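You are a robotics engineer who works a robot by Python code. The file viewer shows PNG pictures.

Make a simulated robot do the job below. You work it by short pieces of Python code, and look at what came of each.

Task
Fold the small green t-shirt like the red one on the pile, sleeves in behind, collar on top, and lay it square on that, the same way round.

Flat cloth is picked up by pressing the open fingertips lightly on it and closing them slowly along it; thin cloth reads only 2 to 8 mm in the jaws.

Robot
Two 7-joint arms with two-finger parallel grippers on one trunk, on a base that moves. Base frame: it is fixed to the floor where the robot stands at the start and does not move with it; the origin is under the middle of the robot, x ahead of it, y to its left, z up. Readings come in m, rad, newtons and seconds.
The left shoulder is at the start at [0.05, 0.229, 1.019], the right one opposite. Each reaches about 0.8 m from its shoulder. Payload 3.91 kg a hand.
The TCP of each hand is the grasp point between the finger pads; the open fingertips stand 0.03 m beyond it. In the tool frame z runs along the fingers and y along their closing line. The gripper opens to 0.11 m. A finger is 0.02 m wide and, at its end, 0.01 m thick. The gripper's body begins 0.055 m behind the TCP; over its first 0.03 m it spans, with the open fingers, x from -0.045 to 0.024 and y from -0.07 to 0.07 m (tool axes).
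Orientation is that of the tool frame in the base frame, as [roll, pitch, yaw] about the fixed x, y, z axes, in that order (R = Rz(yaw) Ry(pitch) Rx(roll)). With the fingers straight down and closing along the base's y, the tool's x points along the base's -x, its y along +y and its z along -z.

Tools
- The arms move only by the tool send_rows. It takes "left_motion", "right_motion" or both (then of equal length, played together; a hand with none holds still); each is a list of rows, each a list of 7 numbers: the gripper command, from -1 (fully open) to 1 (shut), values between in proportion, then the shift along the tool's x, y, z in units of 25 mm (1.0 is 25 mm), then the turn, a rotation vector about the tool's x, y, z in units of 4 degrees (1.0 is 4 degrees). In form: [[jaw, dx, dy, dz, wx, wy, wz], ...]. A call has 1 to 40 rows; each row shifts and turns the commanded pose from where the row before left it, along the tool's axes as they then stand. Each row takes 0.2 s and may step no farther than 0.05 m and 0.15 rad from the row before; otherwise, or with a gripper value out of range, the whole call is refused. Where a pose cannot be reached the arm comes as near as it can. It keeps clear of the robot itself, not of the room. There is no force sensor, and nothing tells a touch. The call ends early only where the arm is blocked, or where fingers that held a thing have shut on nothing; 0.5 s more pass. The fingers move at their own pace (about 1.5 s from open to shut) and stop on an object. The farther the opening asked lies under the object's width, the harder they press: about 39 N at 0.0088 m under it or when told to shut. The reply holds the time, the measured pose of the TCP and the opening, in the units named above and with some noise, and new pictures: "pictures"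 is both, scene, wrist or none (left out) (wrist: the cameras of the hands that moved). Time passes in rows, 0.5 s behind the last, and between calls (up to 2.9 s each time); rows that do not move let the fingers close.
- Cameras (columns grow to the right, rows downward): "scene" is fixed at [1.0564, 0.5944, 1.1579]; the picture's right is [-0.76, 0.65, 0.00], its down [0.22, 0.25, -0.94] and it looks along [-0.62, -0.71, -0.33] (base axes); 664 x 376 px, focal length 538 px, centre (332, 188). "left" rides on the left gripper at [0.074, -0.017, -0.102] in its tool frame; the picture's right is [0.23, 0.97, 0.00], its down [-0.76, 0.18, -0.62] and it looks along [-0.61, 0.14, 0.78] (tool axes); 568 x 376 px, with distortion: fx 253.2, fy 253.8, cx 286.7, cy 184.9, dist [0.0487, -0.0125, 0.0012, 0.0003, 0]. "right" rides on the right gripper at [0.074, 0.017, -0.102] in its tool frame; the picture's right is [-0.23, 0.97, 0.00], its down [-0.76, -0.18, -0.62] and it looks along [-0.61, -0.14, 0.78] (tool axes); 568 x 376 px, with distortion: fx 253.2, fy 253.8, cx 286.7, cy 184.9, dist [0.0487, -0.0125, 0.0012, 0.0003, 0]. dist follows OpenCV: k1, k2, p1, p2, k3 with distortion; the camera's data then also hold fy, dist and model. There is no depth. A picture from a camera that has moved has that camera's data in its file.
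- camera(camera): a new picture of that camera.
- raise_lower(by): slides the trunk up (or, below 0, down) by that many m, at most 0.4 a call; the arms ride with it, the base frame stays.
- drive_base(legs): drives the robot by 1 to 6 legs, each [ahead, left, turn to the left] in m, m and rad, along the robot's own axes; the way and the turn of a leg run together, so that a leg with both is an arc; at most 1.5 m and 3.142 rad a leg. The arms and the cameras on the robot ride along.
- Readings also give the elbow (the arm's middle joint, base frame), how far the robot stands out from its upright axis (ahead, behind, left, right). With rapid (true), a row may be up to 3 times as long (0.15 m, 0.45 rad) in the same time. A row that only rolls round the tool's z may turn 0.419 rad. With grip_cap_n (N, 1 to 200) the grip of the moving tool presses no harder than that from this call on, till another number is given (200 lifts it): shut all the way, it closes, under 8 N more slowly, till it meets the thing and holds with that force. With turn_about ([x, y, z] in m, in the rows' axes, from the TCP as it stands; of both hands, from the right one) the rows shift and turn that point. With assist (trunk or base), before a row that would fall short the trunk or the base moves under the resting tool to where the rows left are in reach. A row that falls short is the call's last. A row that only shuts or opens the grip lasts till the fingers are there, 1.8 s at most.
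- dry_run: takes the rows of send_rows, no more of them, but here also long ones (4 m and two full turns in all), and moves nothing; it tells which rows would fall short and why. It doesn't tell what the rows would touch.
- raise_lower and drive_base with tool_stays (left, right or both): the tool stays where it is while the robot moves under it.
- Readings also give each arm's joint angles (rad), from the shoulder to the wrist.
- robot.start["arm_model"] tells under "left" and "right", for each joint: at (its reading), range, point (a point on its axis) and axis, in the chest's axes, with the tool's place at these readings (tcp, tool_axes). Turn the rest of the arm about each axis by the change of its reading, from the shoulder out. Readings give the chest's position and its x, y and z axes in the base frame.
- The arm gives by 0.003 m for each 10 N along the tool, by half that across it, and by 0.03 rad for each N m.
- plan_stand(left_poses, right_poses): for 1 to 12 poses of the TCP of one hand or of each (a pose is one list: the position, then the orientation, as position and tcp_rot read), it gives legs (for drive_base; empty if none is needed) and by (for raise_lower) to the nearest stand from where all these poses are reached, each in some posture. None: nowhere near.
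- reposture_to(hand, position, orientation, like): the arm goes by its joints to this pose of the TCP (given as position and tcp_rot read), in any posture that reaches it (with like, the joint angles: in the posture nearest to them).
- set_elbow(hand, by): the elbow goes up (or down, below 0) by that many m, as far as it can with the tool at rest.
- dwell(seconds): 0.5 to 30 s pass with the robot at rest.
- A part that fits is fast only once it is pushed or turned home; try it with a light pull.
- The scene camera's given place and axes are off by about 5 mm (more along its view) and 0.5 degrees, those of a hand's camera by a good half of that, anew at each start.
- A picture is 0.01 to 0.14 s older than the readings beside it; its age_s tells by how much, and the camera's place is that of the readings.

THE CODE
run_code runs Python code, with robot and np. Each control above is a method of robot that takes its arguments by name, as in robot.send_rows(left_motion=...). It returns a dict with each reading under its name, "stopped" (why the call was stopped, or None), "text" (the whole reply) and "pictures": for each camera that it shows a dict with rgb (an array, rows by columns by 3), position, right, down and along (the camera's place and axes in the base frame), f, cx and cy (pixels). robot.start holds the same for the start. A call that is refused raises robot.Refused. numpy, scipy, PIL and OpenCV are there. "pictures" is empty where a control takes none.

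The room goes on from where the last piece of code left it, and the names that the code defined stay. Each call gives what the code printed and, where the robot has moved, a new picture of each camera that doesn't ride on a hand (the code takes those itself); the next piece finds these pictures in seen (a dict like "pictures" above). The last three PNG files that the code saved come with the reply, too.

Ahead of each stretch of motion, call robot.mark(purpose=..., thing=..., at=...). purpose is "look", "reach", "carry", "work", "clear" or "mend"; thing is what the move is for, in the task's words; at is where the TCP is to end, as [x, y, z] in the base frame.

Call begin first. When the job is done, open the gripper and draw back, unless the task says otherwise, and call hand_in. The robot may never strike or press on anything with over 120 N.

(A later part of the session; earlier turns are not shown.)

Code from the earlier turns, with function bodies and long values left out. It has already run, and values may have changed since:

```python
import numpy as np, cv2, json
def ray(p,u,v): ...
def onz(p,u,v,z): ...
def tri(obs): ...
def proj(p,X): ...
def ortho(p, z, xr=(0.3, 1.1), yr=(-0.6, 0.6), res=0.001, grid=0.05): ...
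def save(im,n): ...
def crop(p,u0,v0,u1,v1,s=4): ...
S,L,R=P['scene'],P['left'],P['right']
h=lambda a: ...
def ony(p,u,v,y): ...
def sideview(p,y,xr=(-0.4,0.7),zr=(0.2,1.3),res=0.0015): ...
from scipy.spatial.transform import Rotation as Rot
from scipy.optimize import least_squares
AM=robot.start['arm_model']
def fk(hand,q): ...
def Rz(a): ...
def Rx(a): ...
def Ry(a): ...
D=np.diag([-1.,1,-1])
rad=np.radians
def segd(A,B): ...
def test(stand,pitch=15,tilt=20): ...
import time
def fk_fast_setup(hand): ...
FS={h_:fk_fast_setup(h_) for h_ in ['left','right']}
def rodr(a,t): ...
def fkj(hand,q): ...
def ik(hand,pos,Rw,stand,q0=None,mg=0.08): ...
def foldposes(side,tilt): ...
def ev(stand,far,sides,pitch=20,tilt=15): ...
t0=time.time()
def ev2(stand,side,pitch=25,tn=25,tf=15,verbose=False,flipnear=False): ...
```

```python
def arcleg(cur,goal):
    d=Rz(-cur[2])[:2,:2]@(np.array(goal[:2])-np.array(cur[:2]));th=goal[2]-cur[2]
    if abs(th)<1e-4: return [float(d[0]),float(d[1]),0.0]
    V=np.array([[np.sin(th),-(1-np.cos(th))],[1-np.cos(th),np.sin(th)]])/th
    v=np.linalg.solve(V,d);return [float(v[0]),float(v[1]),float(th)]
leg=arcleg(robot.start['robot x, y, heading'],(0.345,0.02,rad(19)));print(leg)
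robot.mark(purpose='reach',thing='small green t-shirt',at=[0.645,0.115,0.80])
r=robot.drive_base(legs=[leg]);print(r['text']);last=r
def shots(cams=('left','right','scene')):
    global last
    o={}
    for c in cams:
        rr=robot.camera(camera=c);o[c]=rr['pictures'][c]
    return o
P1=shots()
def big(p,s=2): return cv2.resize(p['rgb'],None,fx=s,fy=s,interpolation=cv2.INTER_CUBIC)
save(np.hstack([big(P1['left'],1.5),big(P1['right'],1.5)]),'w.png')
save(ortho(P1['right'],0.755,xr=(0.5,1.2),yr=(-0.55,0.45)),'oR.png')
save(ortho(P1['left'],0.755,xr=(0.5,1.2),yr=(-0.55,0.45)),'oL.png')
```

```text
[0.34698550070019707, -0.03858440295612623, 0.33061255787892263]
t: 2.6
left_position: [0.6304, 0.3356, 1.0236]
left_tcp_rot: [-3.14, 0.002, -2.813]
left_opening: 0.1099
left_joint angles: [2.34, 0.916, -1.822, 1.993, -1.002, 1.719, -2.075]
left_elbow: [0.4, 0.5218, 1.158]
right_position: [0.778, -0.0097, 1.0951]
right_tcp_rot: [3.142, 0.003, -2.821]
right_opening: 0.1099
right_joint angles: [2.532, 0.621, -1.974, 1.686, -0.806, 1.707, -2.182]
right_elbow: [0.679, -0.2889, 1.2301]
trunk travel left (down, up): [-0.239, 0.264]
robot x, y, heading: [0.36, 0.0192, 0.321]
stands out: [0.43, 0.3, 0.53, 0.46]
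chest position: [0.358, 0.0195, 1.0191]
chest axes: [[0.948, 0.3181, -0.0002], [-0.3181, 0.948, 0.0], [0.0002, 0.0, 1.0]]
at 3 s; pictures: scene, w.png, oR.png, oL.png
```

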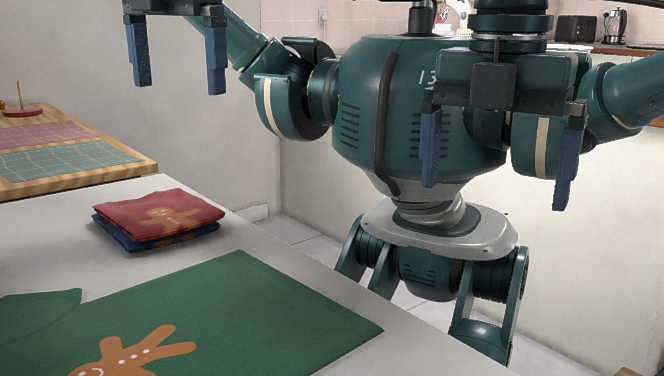

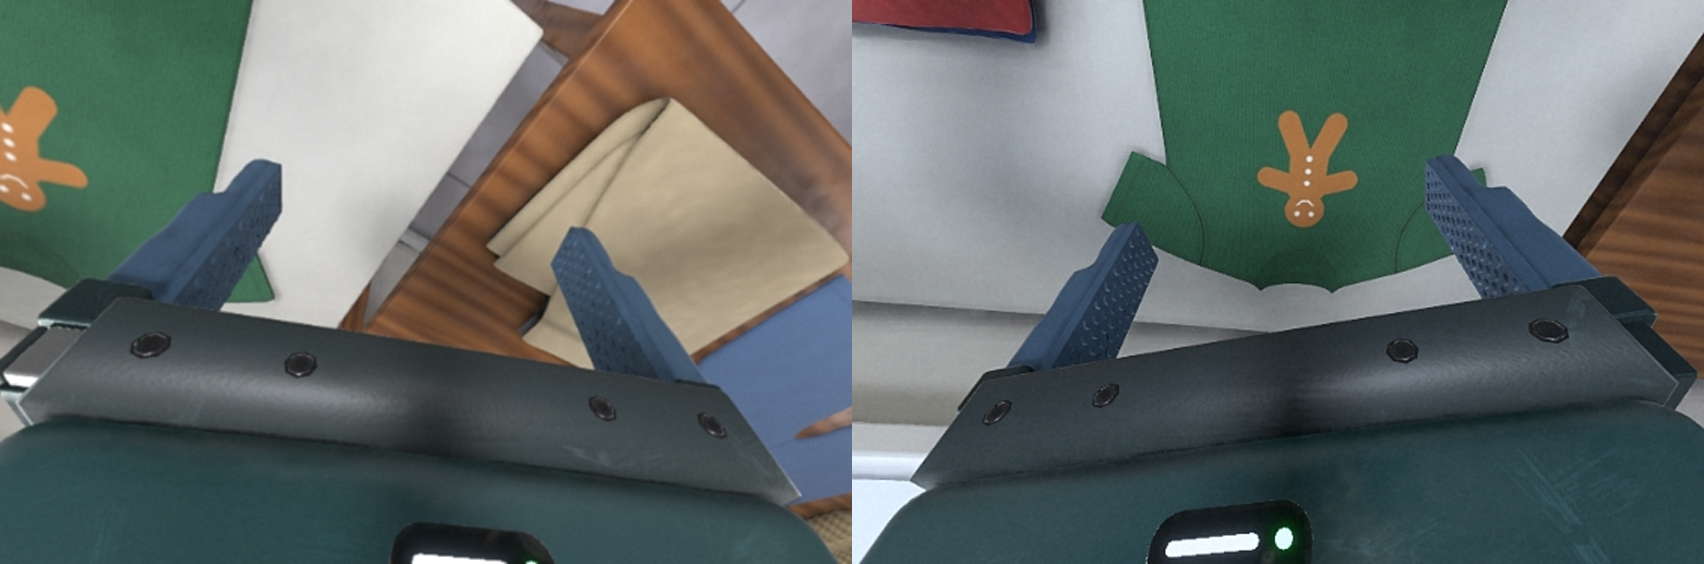

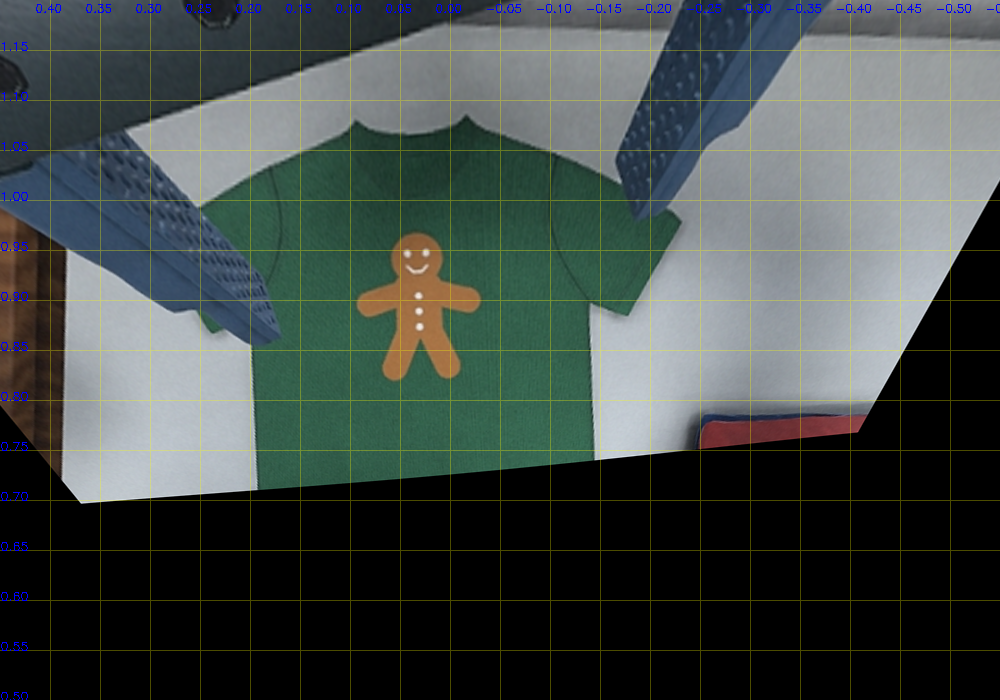

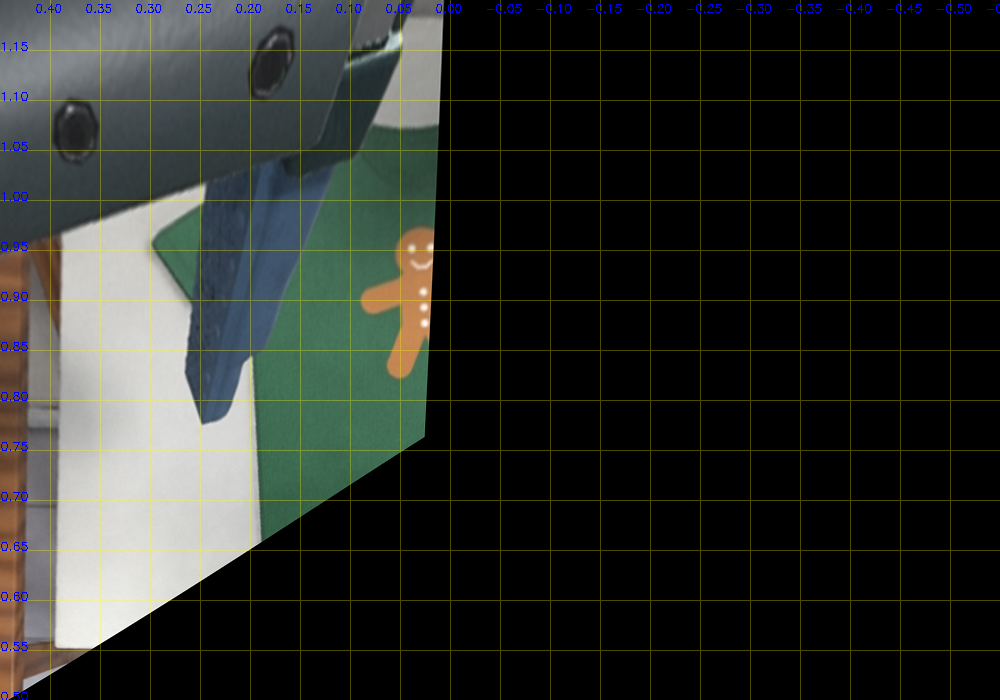

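```python
def blob(p,X,rad_=4):
    u,v=proj(p,X)[0];g=p['rgb'].astype(float)[...,2]
    for _ in range(3):
        u0,v0=int(round(u)),int(round(v));w=g[v0-rad_:v0+rad_+1,u0-rad_:u0+rad_+1];w=np.clip(w-np.percentile(w,60)-10,0,None)
        yy,xx=np.mgrid[-rad_:rad_+1,-rad_:rad_+1];u=u0+(w*xx).sum()/w.sum();v=v0+(w*yy).sum()/w.sum()
    return u,v
for xs,xr_,xl in [(0.867,0.873,0.877),(0.882,0.889,0.893),(0.897,0.904,0.908)]:
    a=blob(P1['scene'],np.array([xs,0.028,0.755]));b=blob(P1['right'],np.array([xr_,0.031,0.755]),3);c=blob(P1['left'],np.array([xl,0.026,0.755]),3)
    print(np.round([a,b,c],1).tolist(),tri([(P1['scene'],*a),(P1['right'],*b),(P1['left'],*c)]),tri([(P1['right'],*b),(P1['left'],*c)]))
im=ortho(P1['right'],0.757,xr=(0.8,1.12),yr=(-0.26,0.3),res=0.0005,grid=0.02)
save(np.clip(im.astype(float)*1.5,0,255).astype(np.uint8),'oR.png')
save(crop(P1['scene'],0,240,400,376,4),'s.png')
```

```text
[[145.6, 350.7], [304.5, 105.5], [4.2, 84.6]] (array([0.87081927, 0.03106222, 0.76014154]), array([0.0029, 0.0012, 0.0018])) (array([0.87149718, 0.03017861, 0.76139401]), array([0.0003, 0.0003]))
[[133.4, 356.0], [303.6, 113.9], [5.4, 94.5]] (array([0.88603246, 0.0317971 , 0.76035637]), array([0.0029, 0.0014, 0.0018])) (array([0.88693   , 0.03084117, 0.76131972]), array([0.0004, 0.0004]))
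[[121.1, 361.4], [302.8, 121.8], [6.5, 103.9]] (array([0.90108329, 0.03242782, 0.7605498 ]), array([0.003 , 0.0015, 0.0019])) (array([0.90220961, 0.03140296, 0.76125013]), array([0.0006, 0.0006]))
at 3 s; pictures: oR.png, s.png
```

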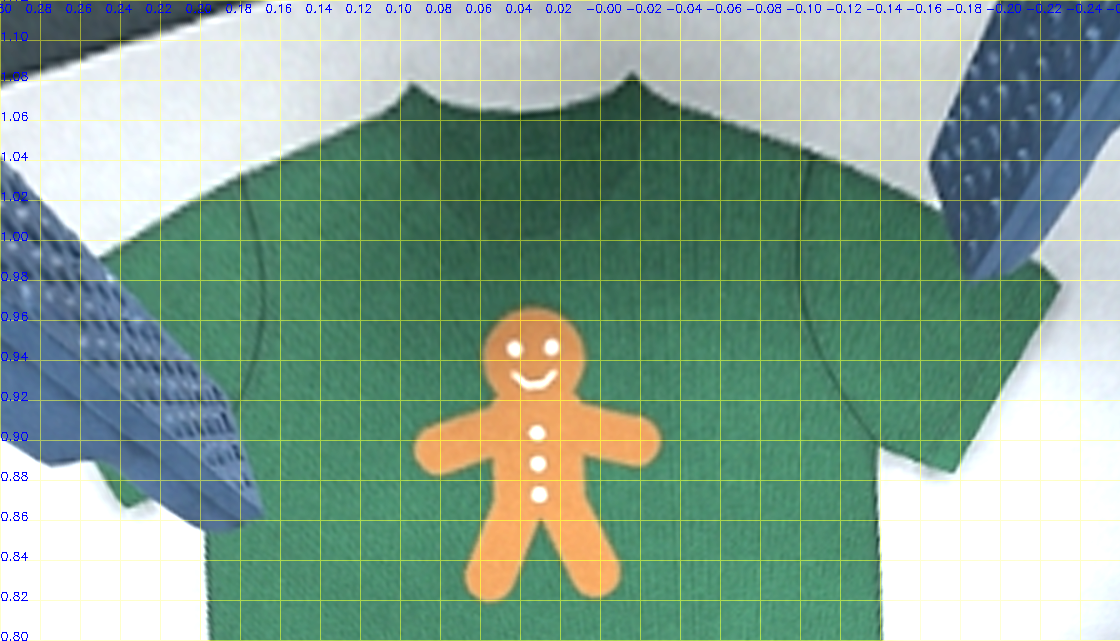

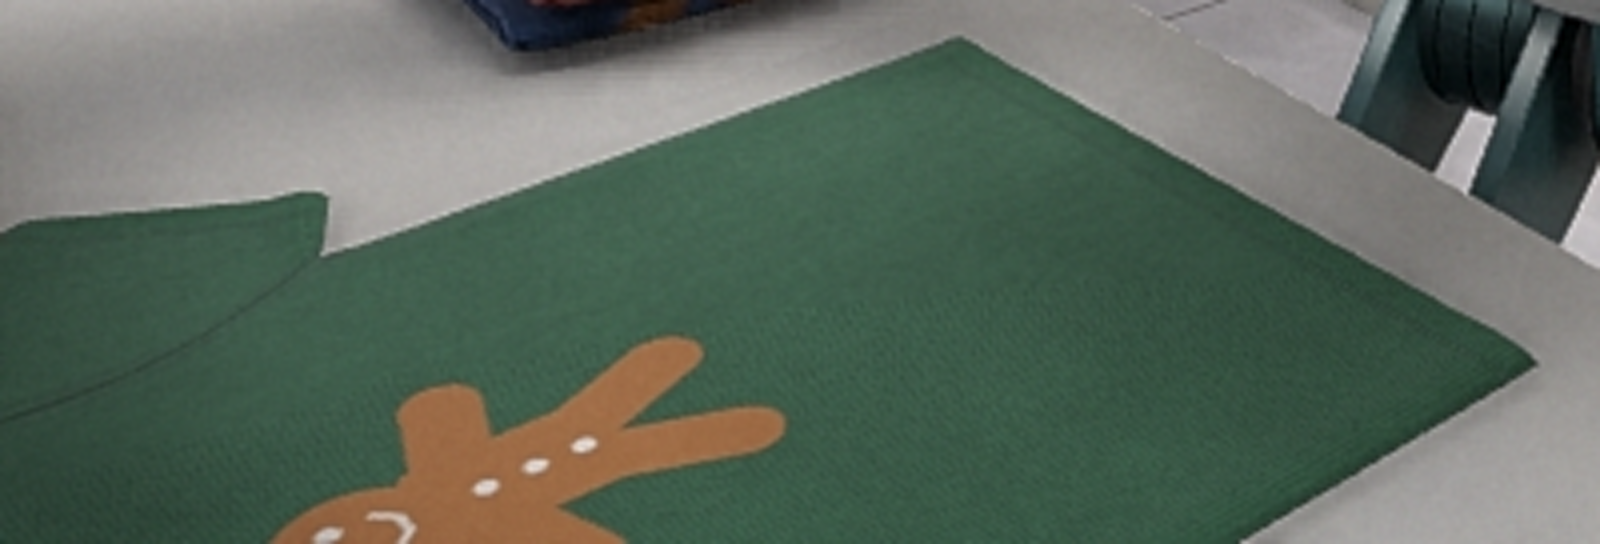

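```python
from scipy.spatial.transform import Slerp
def pose(r,hand): return np.array(r[hand+'_position']),Rot.from_euler('xyz',r[hand+'_tcp_rot']).as_matrix()
def jaw(w): return float(np.clip(1-2*w/0.11,-1,1))
CMD={h_:(*pose(last,h_),0.11) for h_ in ['left','right']}
def tip2tcp(t,Rm): return np.array(t,float)-0.03*Rm[:,2]
def W(tip,Rm,w): return (tip2tcp(tip,Rm),Rm,w)
def tipof(c): return c[0]+0.03*c[1][:,2]
def interp(a,b,n,ease=False):
    sl=Slerp([0,1],Rot.from_matrix([a[1],b[1]]));out=[]
    for i in range(1,n+1):
        s=i/n
        if ease: s=0.5*s+0.5*(0.5-0.5*np.cos(np.pi*s))
        s=min(s,1.0);Rm=sl(s).as_matrix()
        out.append(W(tipof(a)*(1-s)+tipof(b)*s,Rm,a[2]*(1-s)+b[2]*s))
    return out
def chain(a,segs):
    out=[]
    for sg in segs:
        out+=interp(a,*sg);a=sg[0]
    return out
def torows(a,seq):
    rows=[]
    for b in seq:
        d=a[1].T@(b[0]-a[0]);w=Rot.from_matrix(a[1].T@b[1]).as_rotvec()
        rows.append([jaw(b[2]),*map(float,d/0.025),*map(float,w/rad(4))]);a=b
    return rows
def go(left=None,right=None,dry=False,**kw):
    global last
    a={}
    if left is not None: a['left_motion']=torows(CMD['left'],left)
    if right is not None: a['right_motion']=torows(CMD['right'],right)
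    if dry:
        r=robot.dry_run(**a);print(r['text']);return r
    r=robot.send_rows(**a,**kw);last=r
    for h_,s in [('left',left),('right',right)]:
        if s is not None:
            CMD[h_]=s[-1];p,Rm=pose(r,h_)
            print(h_,'tip',(p+0.03*Rm[:,2]).round(4),'err mm',((p-s[-1][0])*1000).round(1),'rot err',Rot.from_matrix(Rm@s[-1][1].T).as_rotvec().round(3),'open',r[h_+'_opening'],'q',np.round(r[h_+' joint angles'] if h_+' joint angles' in r else r[h_+'_joint angles'],2))
    print('t',r['t'],'stopped',r['stopped'],'chest',r['chest position'])
    return r
print('red far edge',[onz(P1['right'],u,v,0.787).round(3) for u,v in [(119,21),(60,15),(5,10)]])
print('red near edge',[onz(R,u,v,0.785).round(3) for u,v in [(273,176),(240,183),(202,188)]])
phi=0.041
ex=np.array([np.cos(phi),np.sin(phi),0]);ey=np.array([-np.sin(phi),np.cos(phi),0]);ez=np.array([0,0,1.])
C0=np.array([0.627,0.021,0])
def sp(s,t,z): return C0+s*ex+t*ey+z*ez
PIT=20
def Rn(t=0): return Rz(phi)@Rx(rad(t))@D
def Rf(t=0): return Rz(phi)@Rx(rad(t))@Ry(rad(-PIT))@D
SN,SF=0.020,0.410
print(sp(SN,0.09,0),sp(SF,0.09,0))
l=chain(CMD['left'],[(W(sp(SN,0.09,0.80),Rn(),0.05),6),(W(sp(SN,0.09,0.76),Rn(),0.05),1),(W(sp(SN,0.065,0.76),Rn(),0.0),1),(W(sp(SN,-0.08,0.93),Rn(-25),0),5),(W(sp(SN,0.085,0.768),Rn(-25),0),5)])
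r_=chain(CMD['right'],[(W(sp(SF,0.09,0.80),Rf(),0.05),6),(W(sp(SF,0.09,0.76),Rf(),0.05),1),(W(sp(SF,0.065,0.76),Rf(),0.0),1),(W(sp(SF,-0.08,0.93),Rf(-15),0),5),(W(sp(SF,0.085,0.768),Rf(-15),0),5)])
rr=go(l,r_,dry=True);print(rr.keys())
```

```text
red far edge [array([ 0.771, -0.237,  0.787]), array([ 0.773, -0.311,  0.787]), array([ 0.774, -0.379,  0.787])]
red near edge [array([ 0.61 , -0.242,  0.785]), array([ 0.612, -0.314,  0.785]), array([ 0.606, -0.396,  0.785])]
[0.64329423 0.11174414 0.        ] [1.03296648 0.12772966 0.        ]
every row is in reach
dict_keys(['stopped', 'text', 'every row is in reach', 'pictures'])
at 3 s; pictures: scene
```

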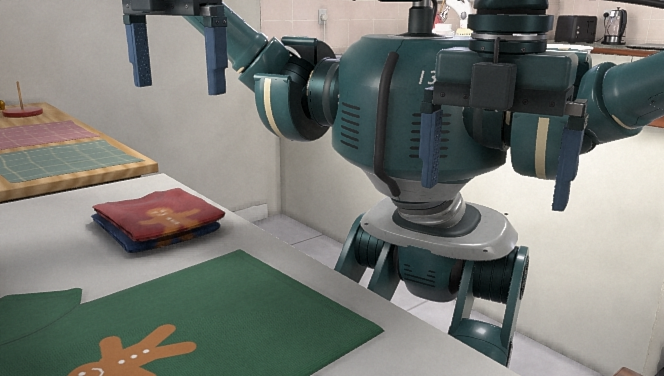

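```python
SN,SF=0.020,0.405;TF=0.087
gl=W(sp(SN,TF,0.785),Rn(),0.052);gr=W(sp(SF,TF,0.789),Rf(),0.052)
robot.mark(purpose='reach',thing='small green t-shirt',at=[float(v) for v in gl[0]])
l=interp(CMD['left'],gl,14,True);r_=interp(CMD['right'],gr,14,True)
r=go(l,r_)
P2=shots()
save(np.hstack([big(P2['left'],1.5),big(P2['right'],1.5)]),'w.png')
save(np.hstack([ortho(P2['left'],0.76,xr=(0.55,0.75),yr=(-0.03,0.23),res=0.0004,grid=0.02),ortho(P2['right'],0.76,xr=(0.92,1.12),yr=(0.0,0.26),res=0.0004,grid=0.02)]),'o.png')
```

```text
left tip [0.6436 0.1084 0.7843] err mm [ 0.2 -0.3 -0.7] rot err [ 0.002  0.    -0.004] open 0.0514 q [ 1.94  0.18 -1.93  2.08 -1.38  1.15 -1.64]
right tip [1.0283 0.1247 0.7892] err mm [0.2 0.2 0.2] rot err [-0.001 -0.002 -0.001] open 0.0518 q [ 1.81  0.12 -2.22  0.93 -1.3   1.05 -2.09]
t 6.1 stopped None chest [0.3583, 0.0195, 1.0189]
Traceback (most recent call last):
  File "code11", line 9, in <module>
    save(np.hstack([ortho(P2['left'],0.76,xr=(0.55,0.75),yr=(-0.03,0.23),res=0.0004,grid=0.02),ortho(P2['right'],0.76,xr=(0.92,1.12),yr=(0.0,0.26),res=0.0004,grid=0.02)]),'o.png')
         ~~~~~~~~~^^^^^^^^^^^^^^^^^^^^^^^^^^^^^^^^^^^^^^^^^^^^^^^^^^^^^^^^^^^^^^^^^^^^^^^^^^^^^^^^^^^^^^^^^^^^^^^^^^^^^^^^^^^^^^^^^^^^^^^^^^^^^^^^^^^^^^^^^^^^^^^^^^^^^^^^
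ValueError: all the input array dimensions except for the concatenation axis must match exactly, but along dimension 0, the array at index 0 has size 500 and the array at index 1 has size 501
at 6 s; pictures: scene, w.png
```

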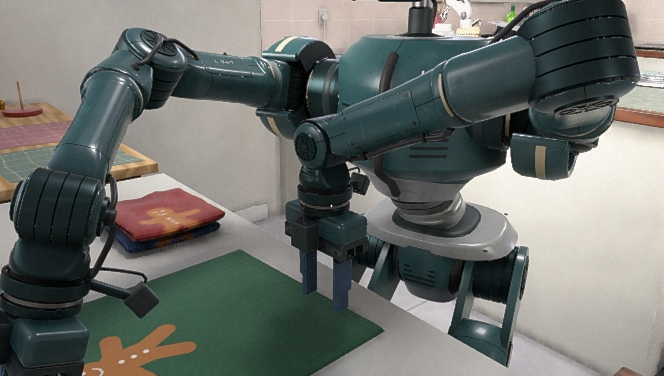

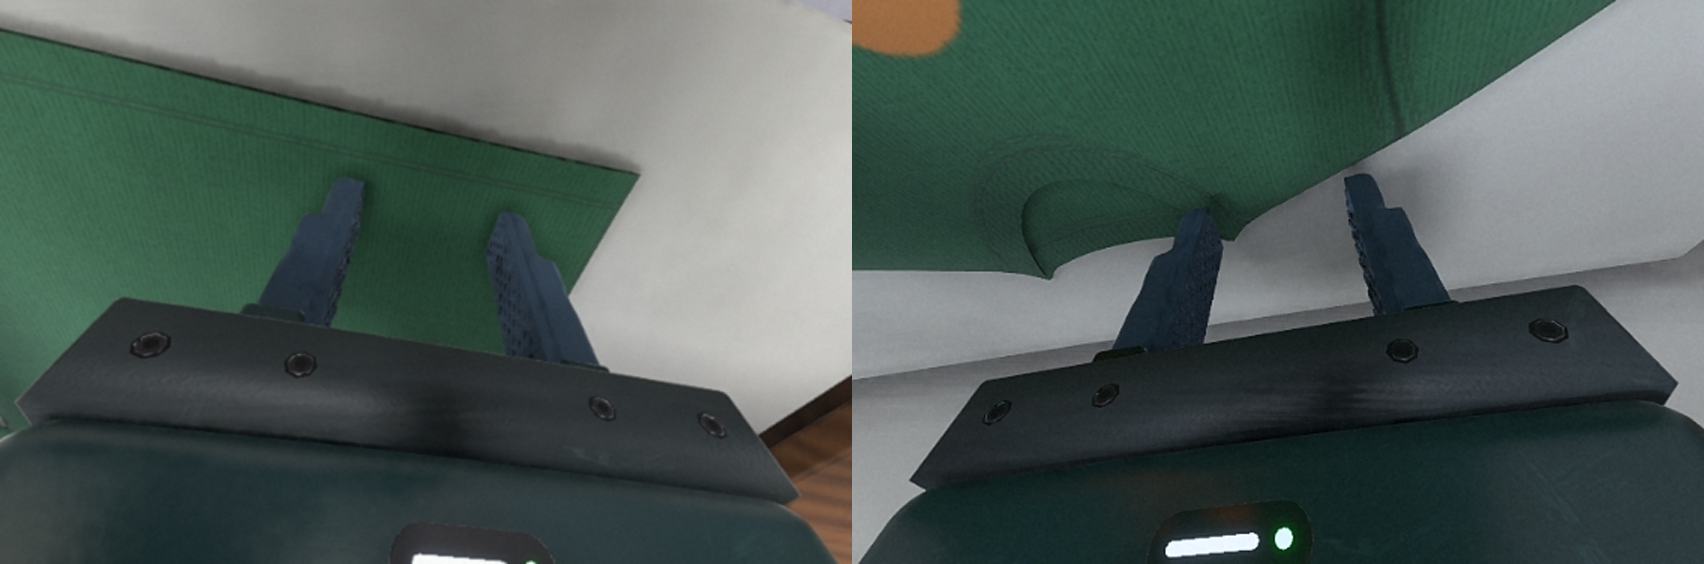

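```python
def hs(ims):
    H=min(i.shape[0] for i in ims);return np.hstack([i[:H] for i in ims])
def br(im,g=1.6): return np.clip(im.astype(float)*g,0,255).astype(np.uint8)
save(br(hs([ortho(P2['left'],0.76,xr=(0.55,0.75),yr=(-0.03,0.23),res=0.0004,grid=0.02),ortho(P2['right'],0.76,xr=(0.92,1.12),yr=(-0.04,0.22),res=0.0004,grid=0.02)]),1.3),'o.png')
save(br(crop(P2['right'],60,70,290,200,6),2.0),'neck.png')
save(br(crop(P2['left'],230,50,450,170,6),1.5),'hem.png')
print(tri([(P2['left'],638/1.5,175/1.5),(L,h(488),h(392)),(R,h(996),h(260)),(S,h(768),h(660))]))
print(tri([(P2['right'],(1050-852)/1.5,278/1.5),(P1['right'],(1260-852)/1.5,290/1.5)]))
print(tri([(P2['right'],(1235-852)/1.5,240/1.5),(P1['right'],(1334-852)/1.5,293/1.5)]))
```

```text
(array([0.61867399, 0.18949132, 0.7588438 ]), array([0.006 , 0.0004, 0.0054, 0.0011]))
(array([ 1.07665711, -0.01585444,  0.76421014]), array([0.0006, 0.0006]))
(array([1.06999977, 0.09488202, 0.76573287]), array([0.0015, 0.0015]))
at 6 s; pictures: o.png, neck.png, hem.png
```

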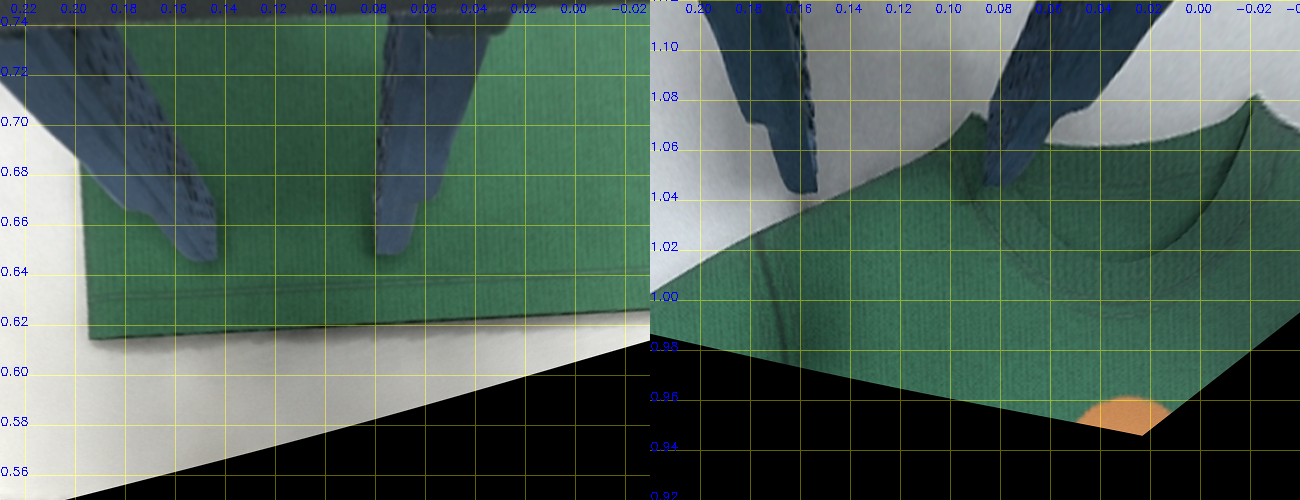

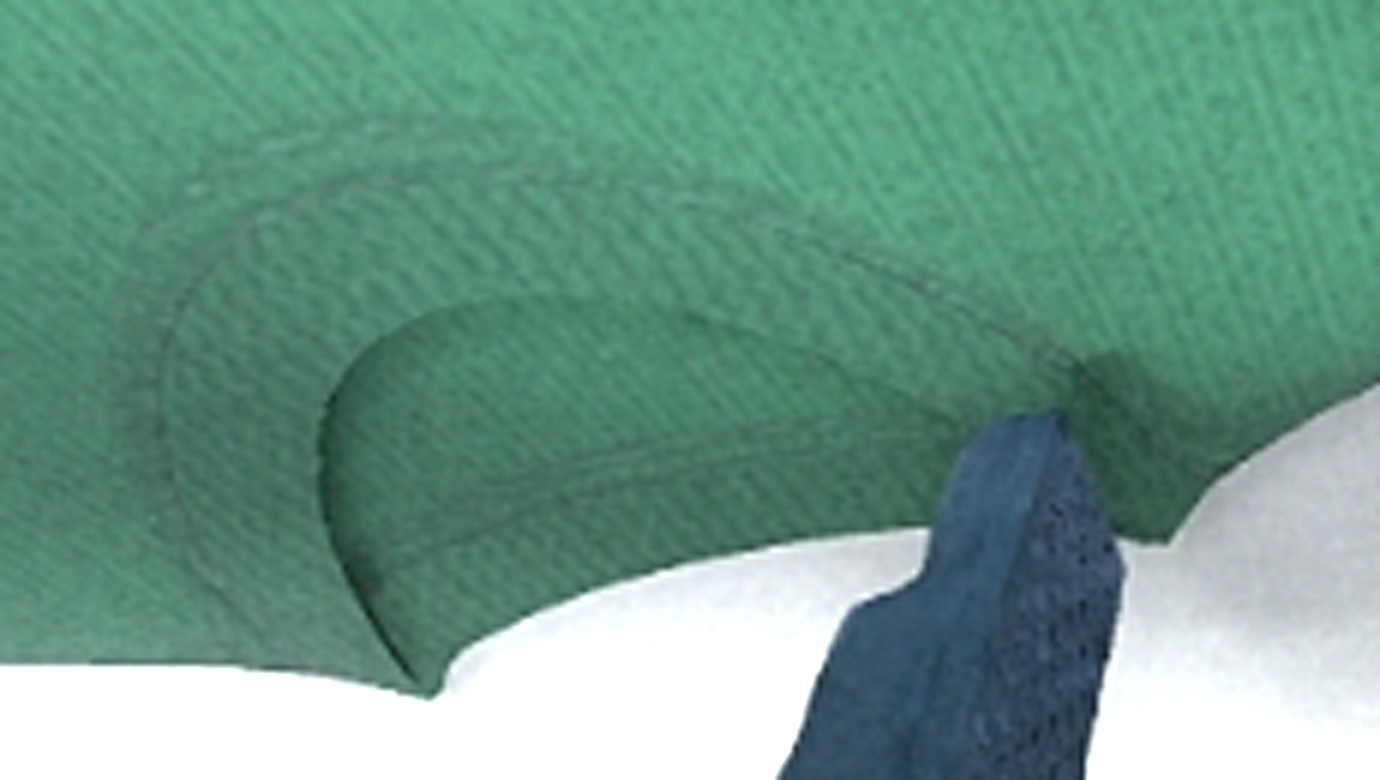

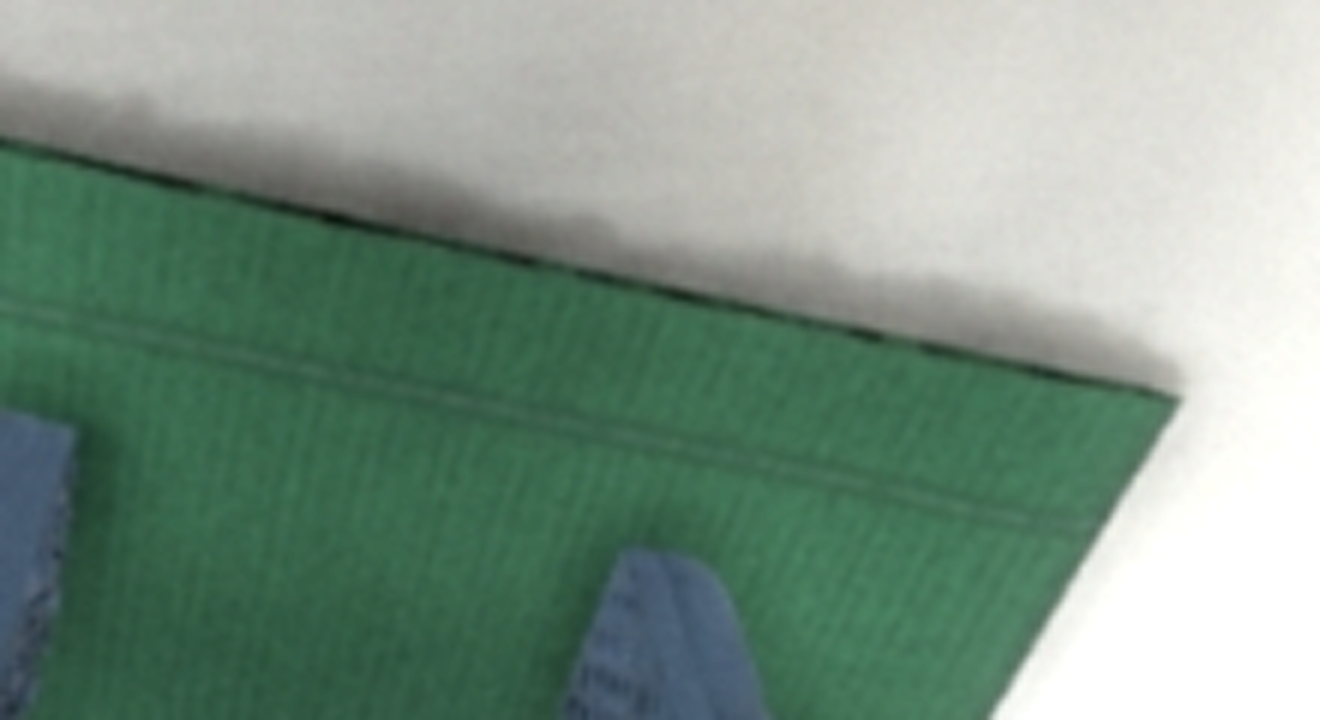

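```python
SF=0.403
ZN,ZF=0.758,0.7615
gl=W(sp(SN,TF,ZN),Rn(),0.052);gr=W(sp(SF,TF,ZF),Rf(),0.052)
robot.mark(purpose='reach',thing='small green t-shirt',at=[float(v) for v in gl[0]])
r=go(interp(CMD['left'],gl,5,True),interp(CMD['right'],gr,5,True))
P3=shots(('left','right'))
save(br(np.hstack([big(P3['left'],1.5),big(P3['right'],1.5)]),1.3),'w.png')
```

```text
left tip [0.6435 0.1085 0.764 ] err mm [-0.  -0.3  6. ] rot err [ 0.004 -0.005 -0.004] open 0.0514 q [ 1.91  0.16 -1.98  2.07 -1.43  1.11 -1.62]
right tip [1.0266 0.1247 0.7668] err mm [0.3 0.4 5.2] rot err [-0.003 -0.007  0.   ] open 0.0518 q [ 1.77  0.11 -2.24  0.92 -1.32  1.02 -2.07]
t 7.4 stopped None chest [0.357, 0.0194, 1.0189]
at 7 s; pictures: scene, w.png
```

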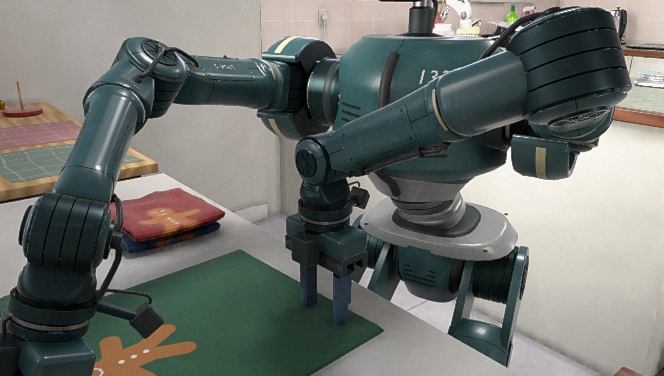

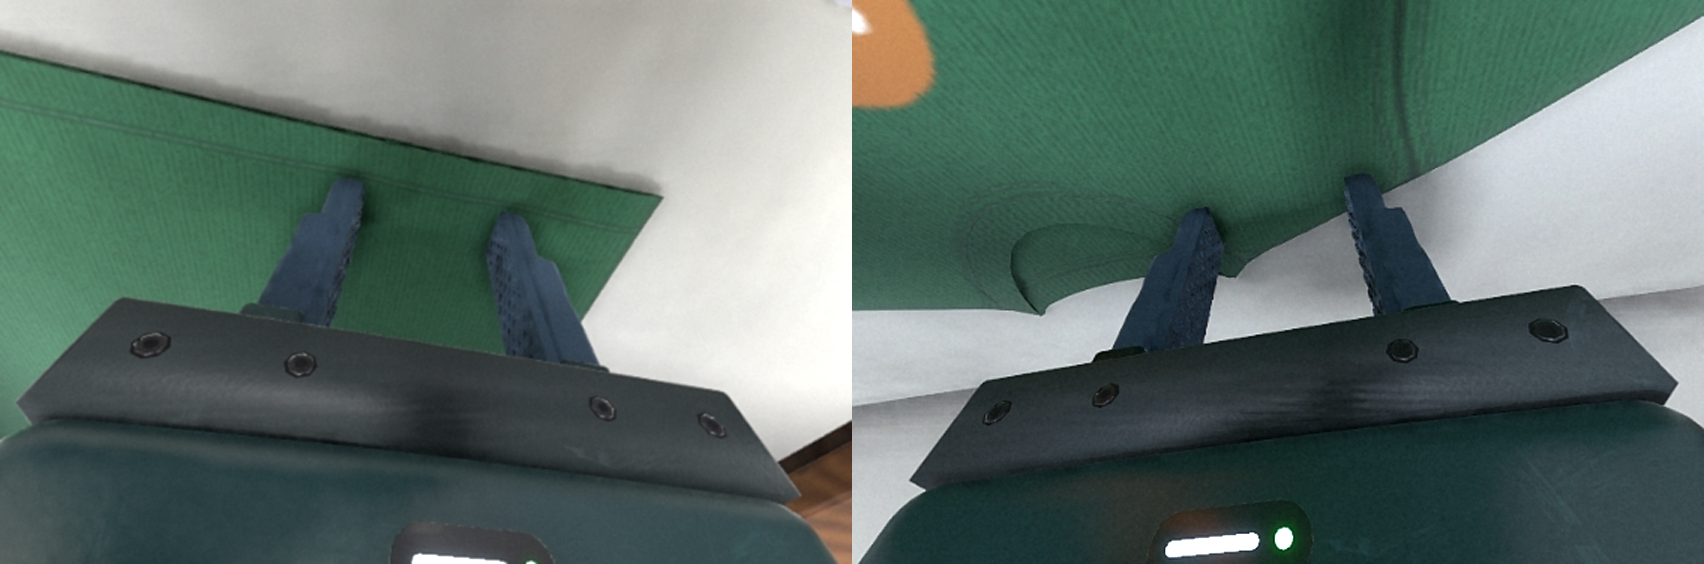

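```python
ZN,ZF=0.7612,0.7642
robot.mark(purpose='reach',thing='small green t-shirt',at=[float(v) for v in tip2tcp(sp(SN,TF-0.02,ZN),Rn())])
gl=W(sp(SN,TF-0.004,ZN),Rn(),0.042);gr=W(sp(SF,TF-0.004,ZF),Rf(),0.042)
r=go(interp(CMD['left'],gl,2),interp(CMD['right'],gr,2))
P3=shots(('left','right'))
save(br(np.hstack([big(P3['left'],1.5),big(P3['right'],1.5)]),1.3),'w.png')
```

```text
left tip [0.6437 0.1055 0.764 ] err mm [0.  0.7 2.8] rot err [-0.    -0.002 -0.004] open 0.0416 q [ 1.91  0.15 -1.97  2.07 -1.42  1.11 -1.61]
right tip [1.0265 0.1216 0.767 ] err mm [0.1 1.2 2.7] rot err [-0.    -0.005  0.   ] open 0.0416 q [ 1.78  0.12 -2.24  0.94 -1.33  1.01 -2.07]
t 8.2 stopped None chest [0.3575, 0.0196, 1.018]
at 9 s; pictures: scene, w.png
```

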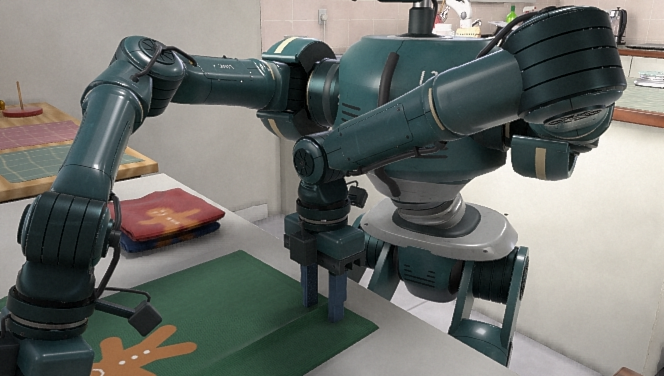

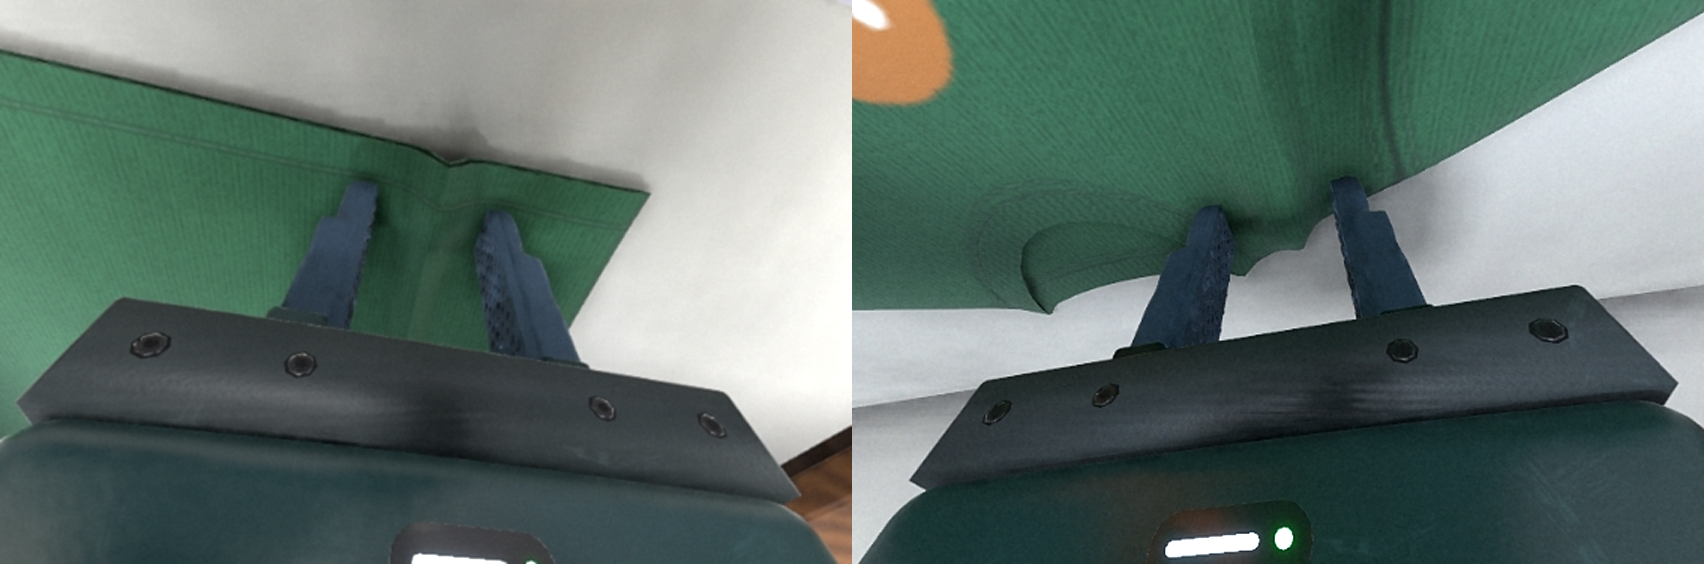

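```python
gl=W(sp(SN,TF-0.022,ZN+0.0005),Rn(),0.0);gr=W(sp(SF,TF-0.022,ZF+0.0005),Rf(),0.0)
r=go(interp(CMD['left'],gl,7)+[gl],interp(CMD['right'],gr,7)+[gr])
P3=shots(('left','right'))
save(br(np.hstack([big(P3['left'],1.5),big(P3['right'],1.5)]),1.3),'w.png')
```

```text
left tip [0.6445 0.0875 0.7644] err mm [-0.   0.6  2.7] rot err [ 0.002 -0.007  0.003] open 0.0038 q [ 1.9   0.09 -1.96  2.04 -1.42  1.12 -1.57]
right tip [1.0267 0.1036 0.7669] err mm [-0.4  1.1  2.1] rot err [ 0.004 -0.007  0.002] open 0.0035 q [ 1.78  0.2  -2.2   1.02 -1.4   1.01 -2.05]
t 10.5 stopped None chest [0.3577, 0.0195, 1.0192]
at 11 s; pictures: scene, w.png
```

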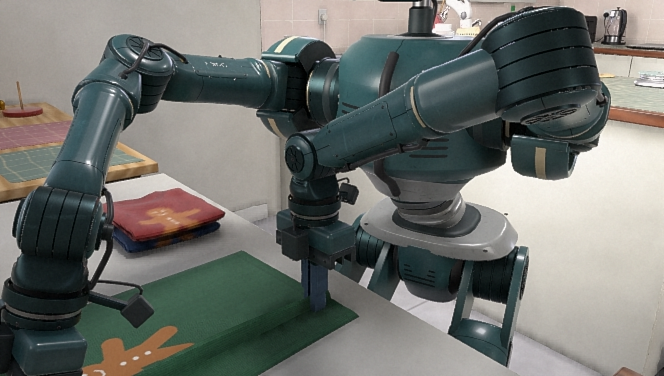

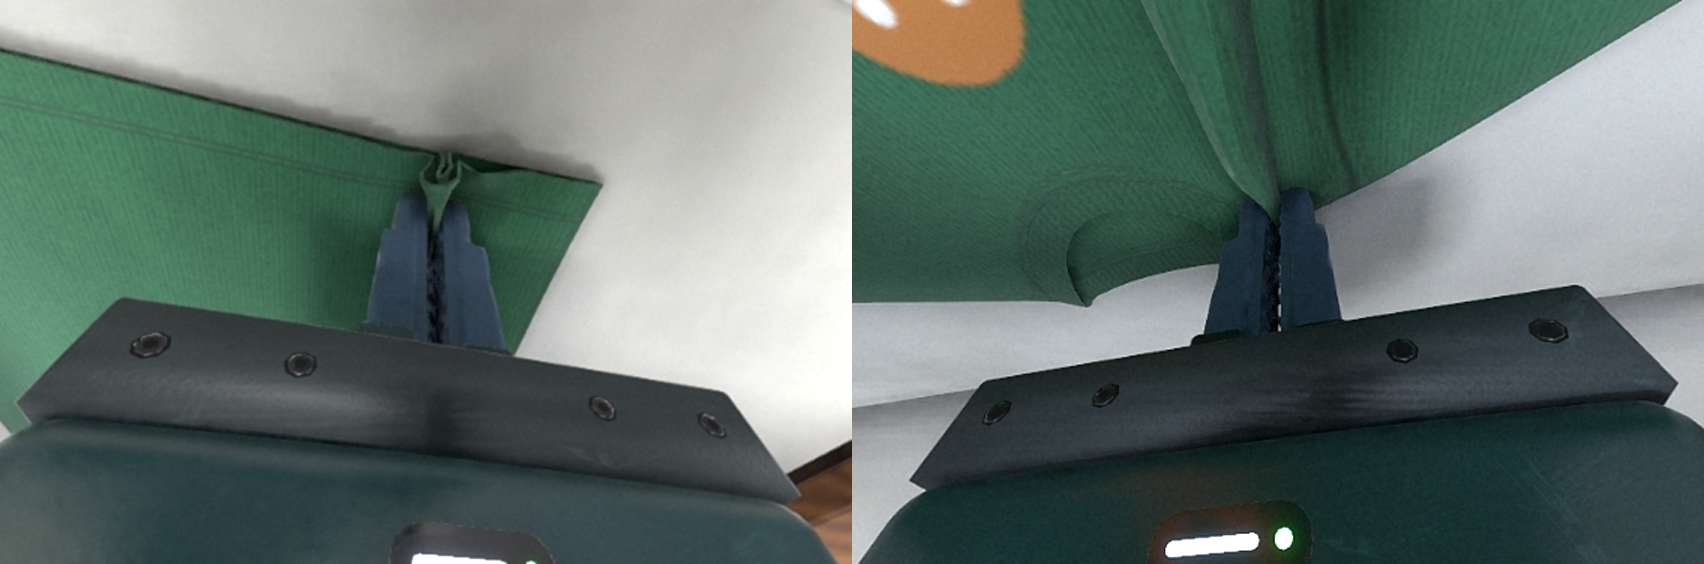

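```python
Z0=0.762
def foldpath(pts,sgn,tn,tf):
    ln=[];lf=[]
    for t,z,k,w,n in pts:
        ln.append((W(sp(SN,t,z),Rn(sgn*tn*k),w),n));lf.append((W(sp(SF,t,z+0.003),Rf(sgn*tf*k),w),n))
    return ln,lf
ln,lf=foldpath([(0.06,0.785,0.1,0,2),(0.025,0.85,0.5,0,4),(-0.03,0.905,0.85,0,4),(-0.06,0.93,1,0,3)],-1,22,14)
robot.mark(purpose='work',thing='left side and sleeve of the green t-shirt',at=[float(v) for v in ln[-1][0][0]])
r=go(chain(CMD['left'],ln),chain(CMD['right'],lf))
P4=shots()
save(br(np.hstack([big(P4['left'],1.5),big(P4['right'],1.5)]),1.3),'w.png')
save(br(big(P4['scene']),1.2),'s.png')
```

```text
left tip [ 0.6495 -0.0382  0.9309] err mm [-0.1 -0.1  0.9] rot err [ 0.003 -0.004  0.001] open 0.0035 q [ 2.    0.06 -1.54  1.88 -1.13  1.12 -1.62]
right tip [ 1.0318 -0.0225  0.9334] err mm [-0.3 -0.1  0.4] rot err [ 0.001  0.001 -0.001] open 0.0035 q [ 2.1   0.4  -2.17  1.16 -1.4   1.42 -2.26]
t 13.6 stopped None chest [0.3581, 0.0194, 1.0197]
at 14 s; pictures: scene, w.png, s.png
```

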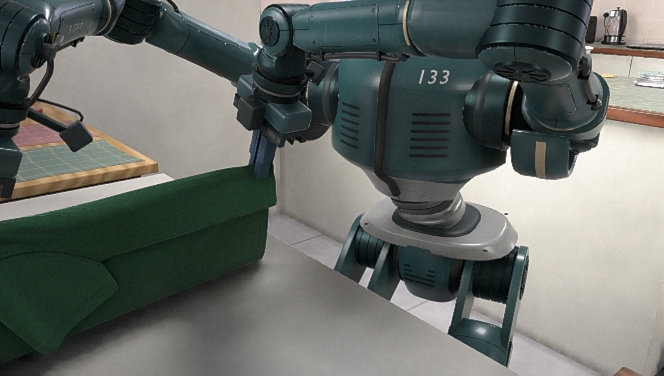

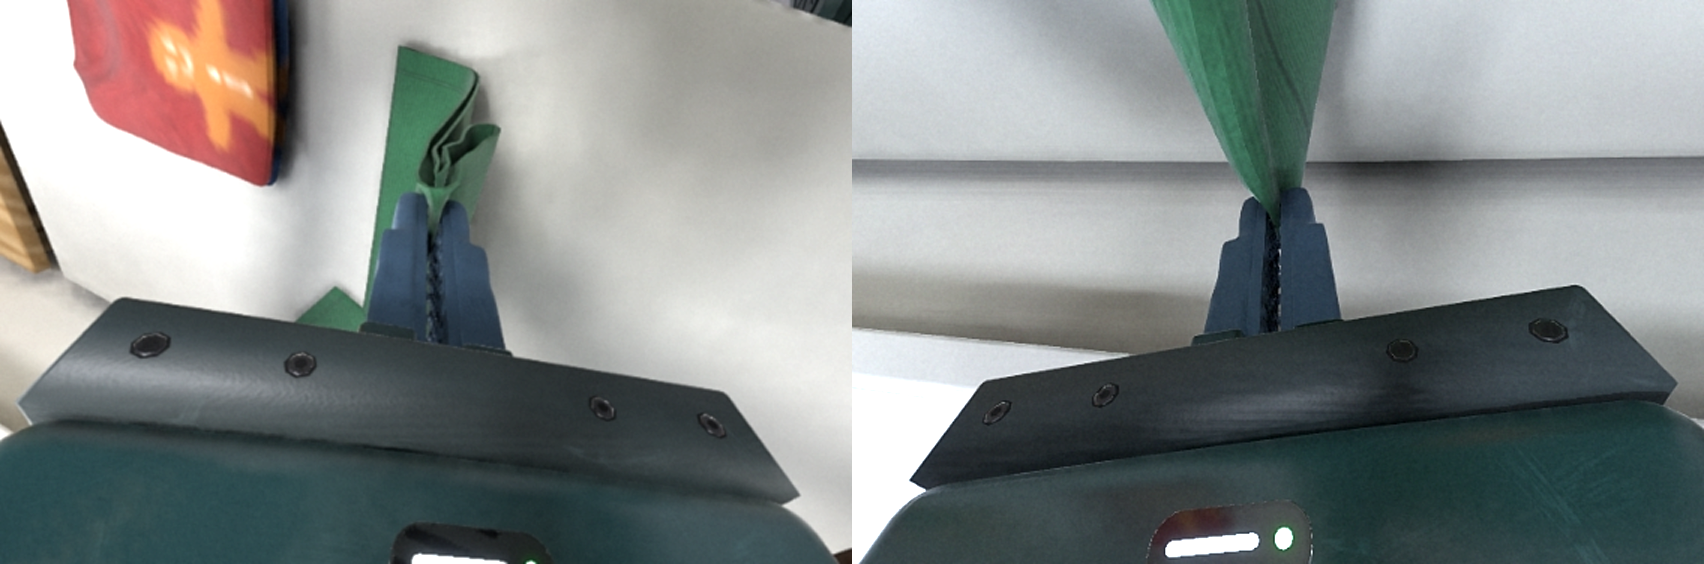

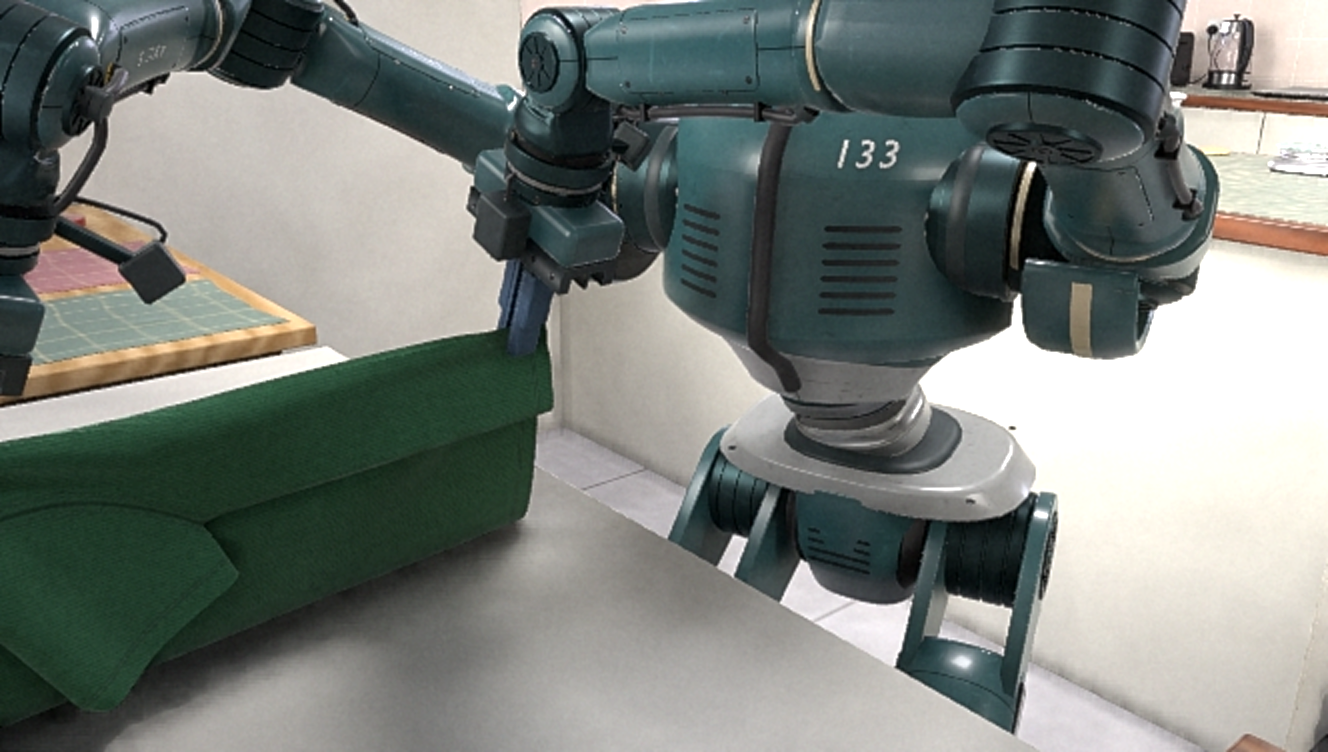

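```python
def onx(p,u,v,x):
    o,d=ray(p,u,v); return o+d*(x-o[0])/d[0]
for x in (0.95,0.96,0.97): print(onx(P4['scene'],46,355,x).round(3))
print('sleeve low corner',onx(P4['scene'],119,288,0.87).round(3),'armpit',onx(P4['scene'],102,262,0.885).round(3))
print('hem flap corner',tri([(P4['scene'],276,204),(P4['left'],499/1.5,126/1.5)]))
print('right hem corner',onz(P4['left'],399/1.5,46/1.5,0.763).round(3),'r sleeve',onz(P4['left'],336/1.5,287/1.5,0.763).round(3))
save(br(crop(P4['left'],230,10,380,160,6),1.4),'hem.png')
save(br(crop(P4['scene'],0,160,300,376,4),1.8),'s.png')
save(ortho(P4['left'],0.79,xr=(0.55,0.85),yr=(-0.5,-0.15),res=0.0005,grid=0.02),'o.png')
```

```text
[ 0.95  -0.119  0.706]
[ 0.96  -0.052  0.749]
[0.97  0.015 0.791]
sleeve low corner [ 0.87  -0.031  0.817] armpit [ 0.885 -0.031  0.858]
hem flap corner (array([ 0.62596063, -0.03365745,  0.86784832]), array([0.0003, 0.0003]))
right hem corner [ 0.629 -0.138  0.763] r sleeve [ 0.884 -0.159  0.763]
at 14 s; pictures: hem.png, s.png, o.png
```

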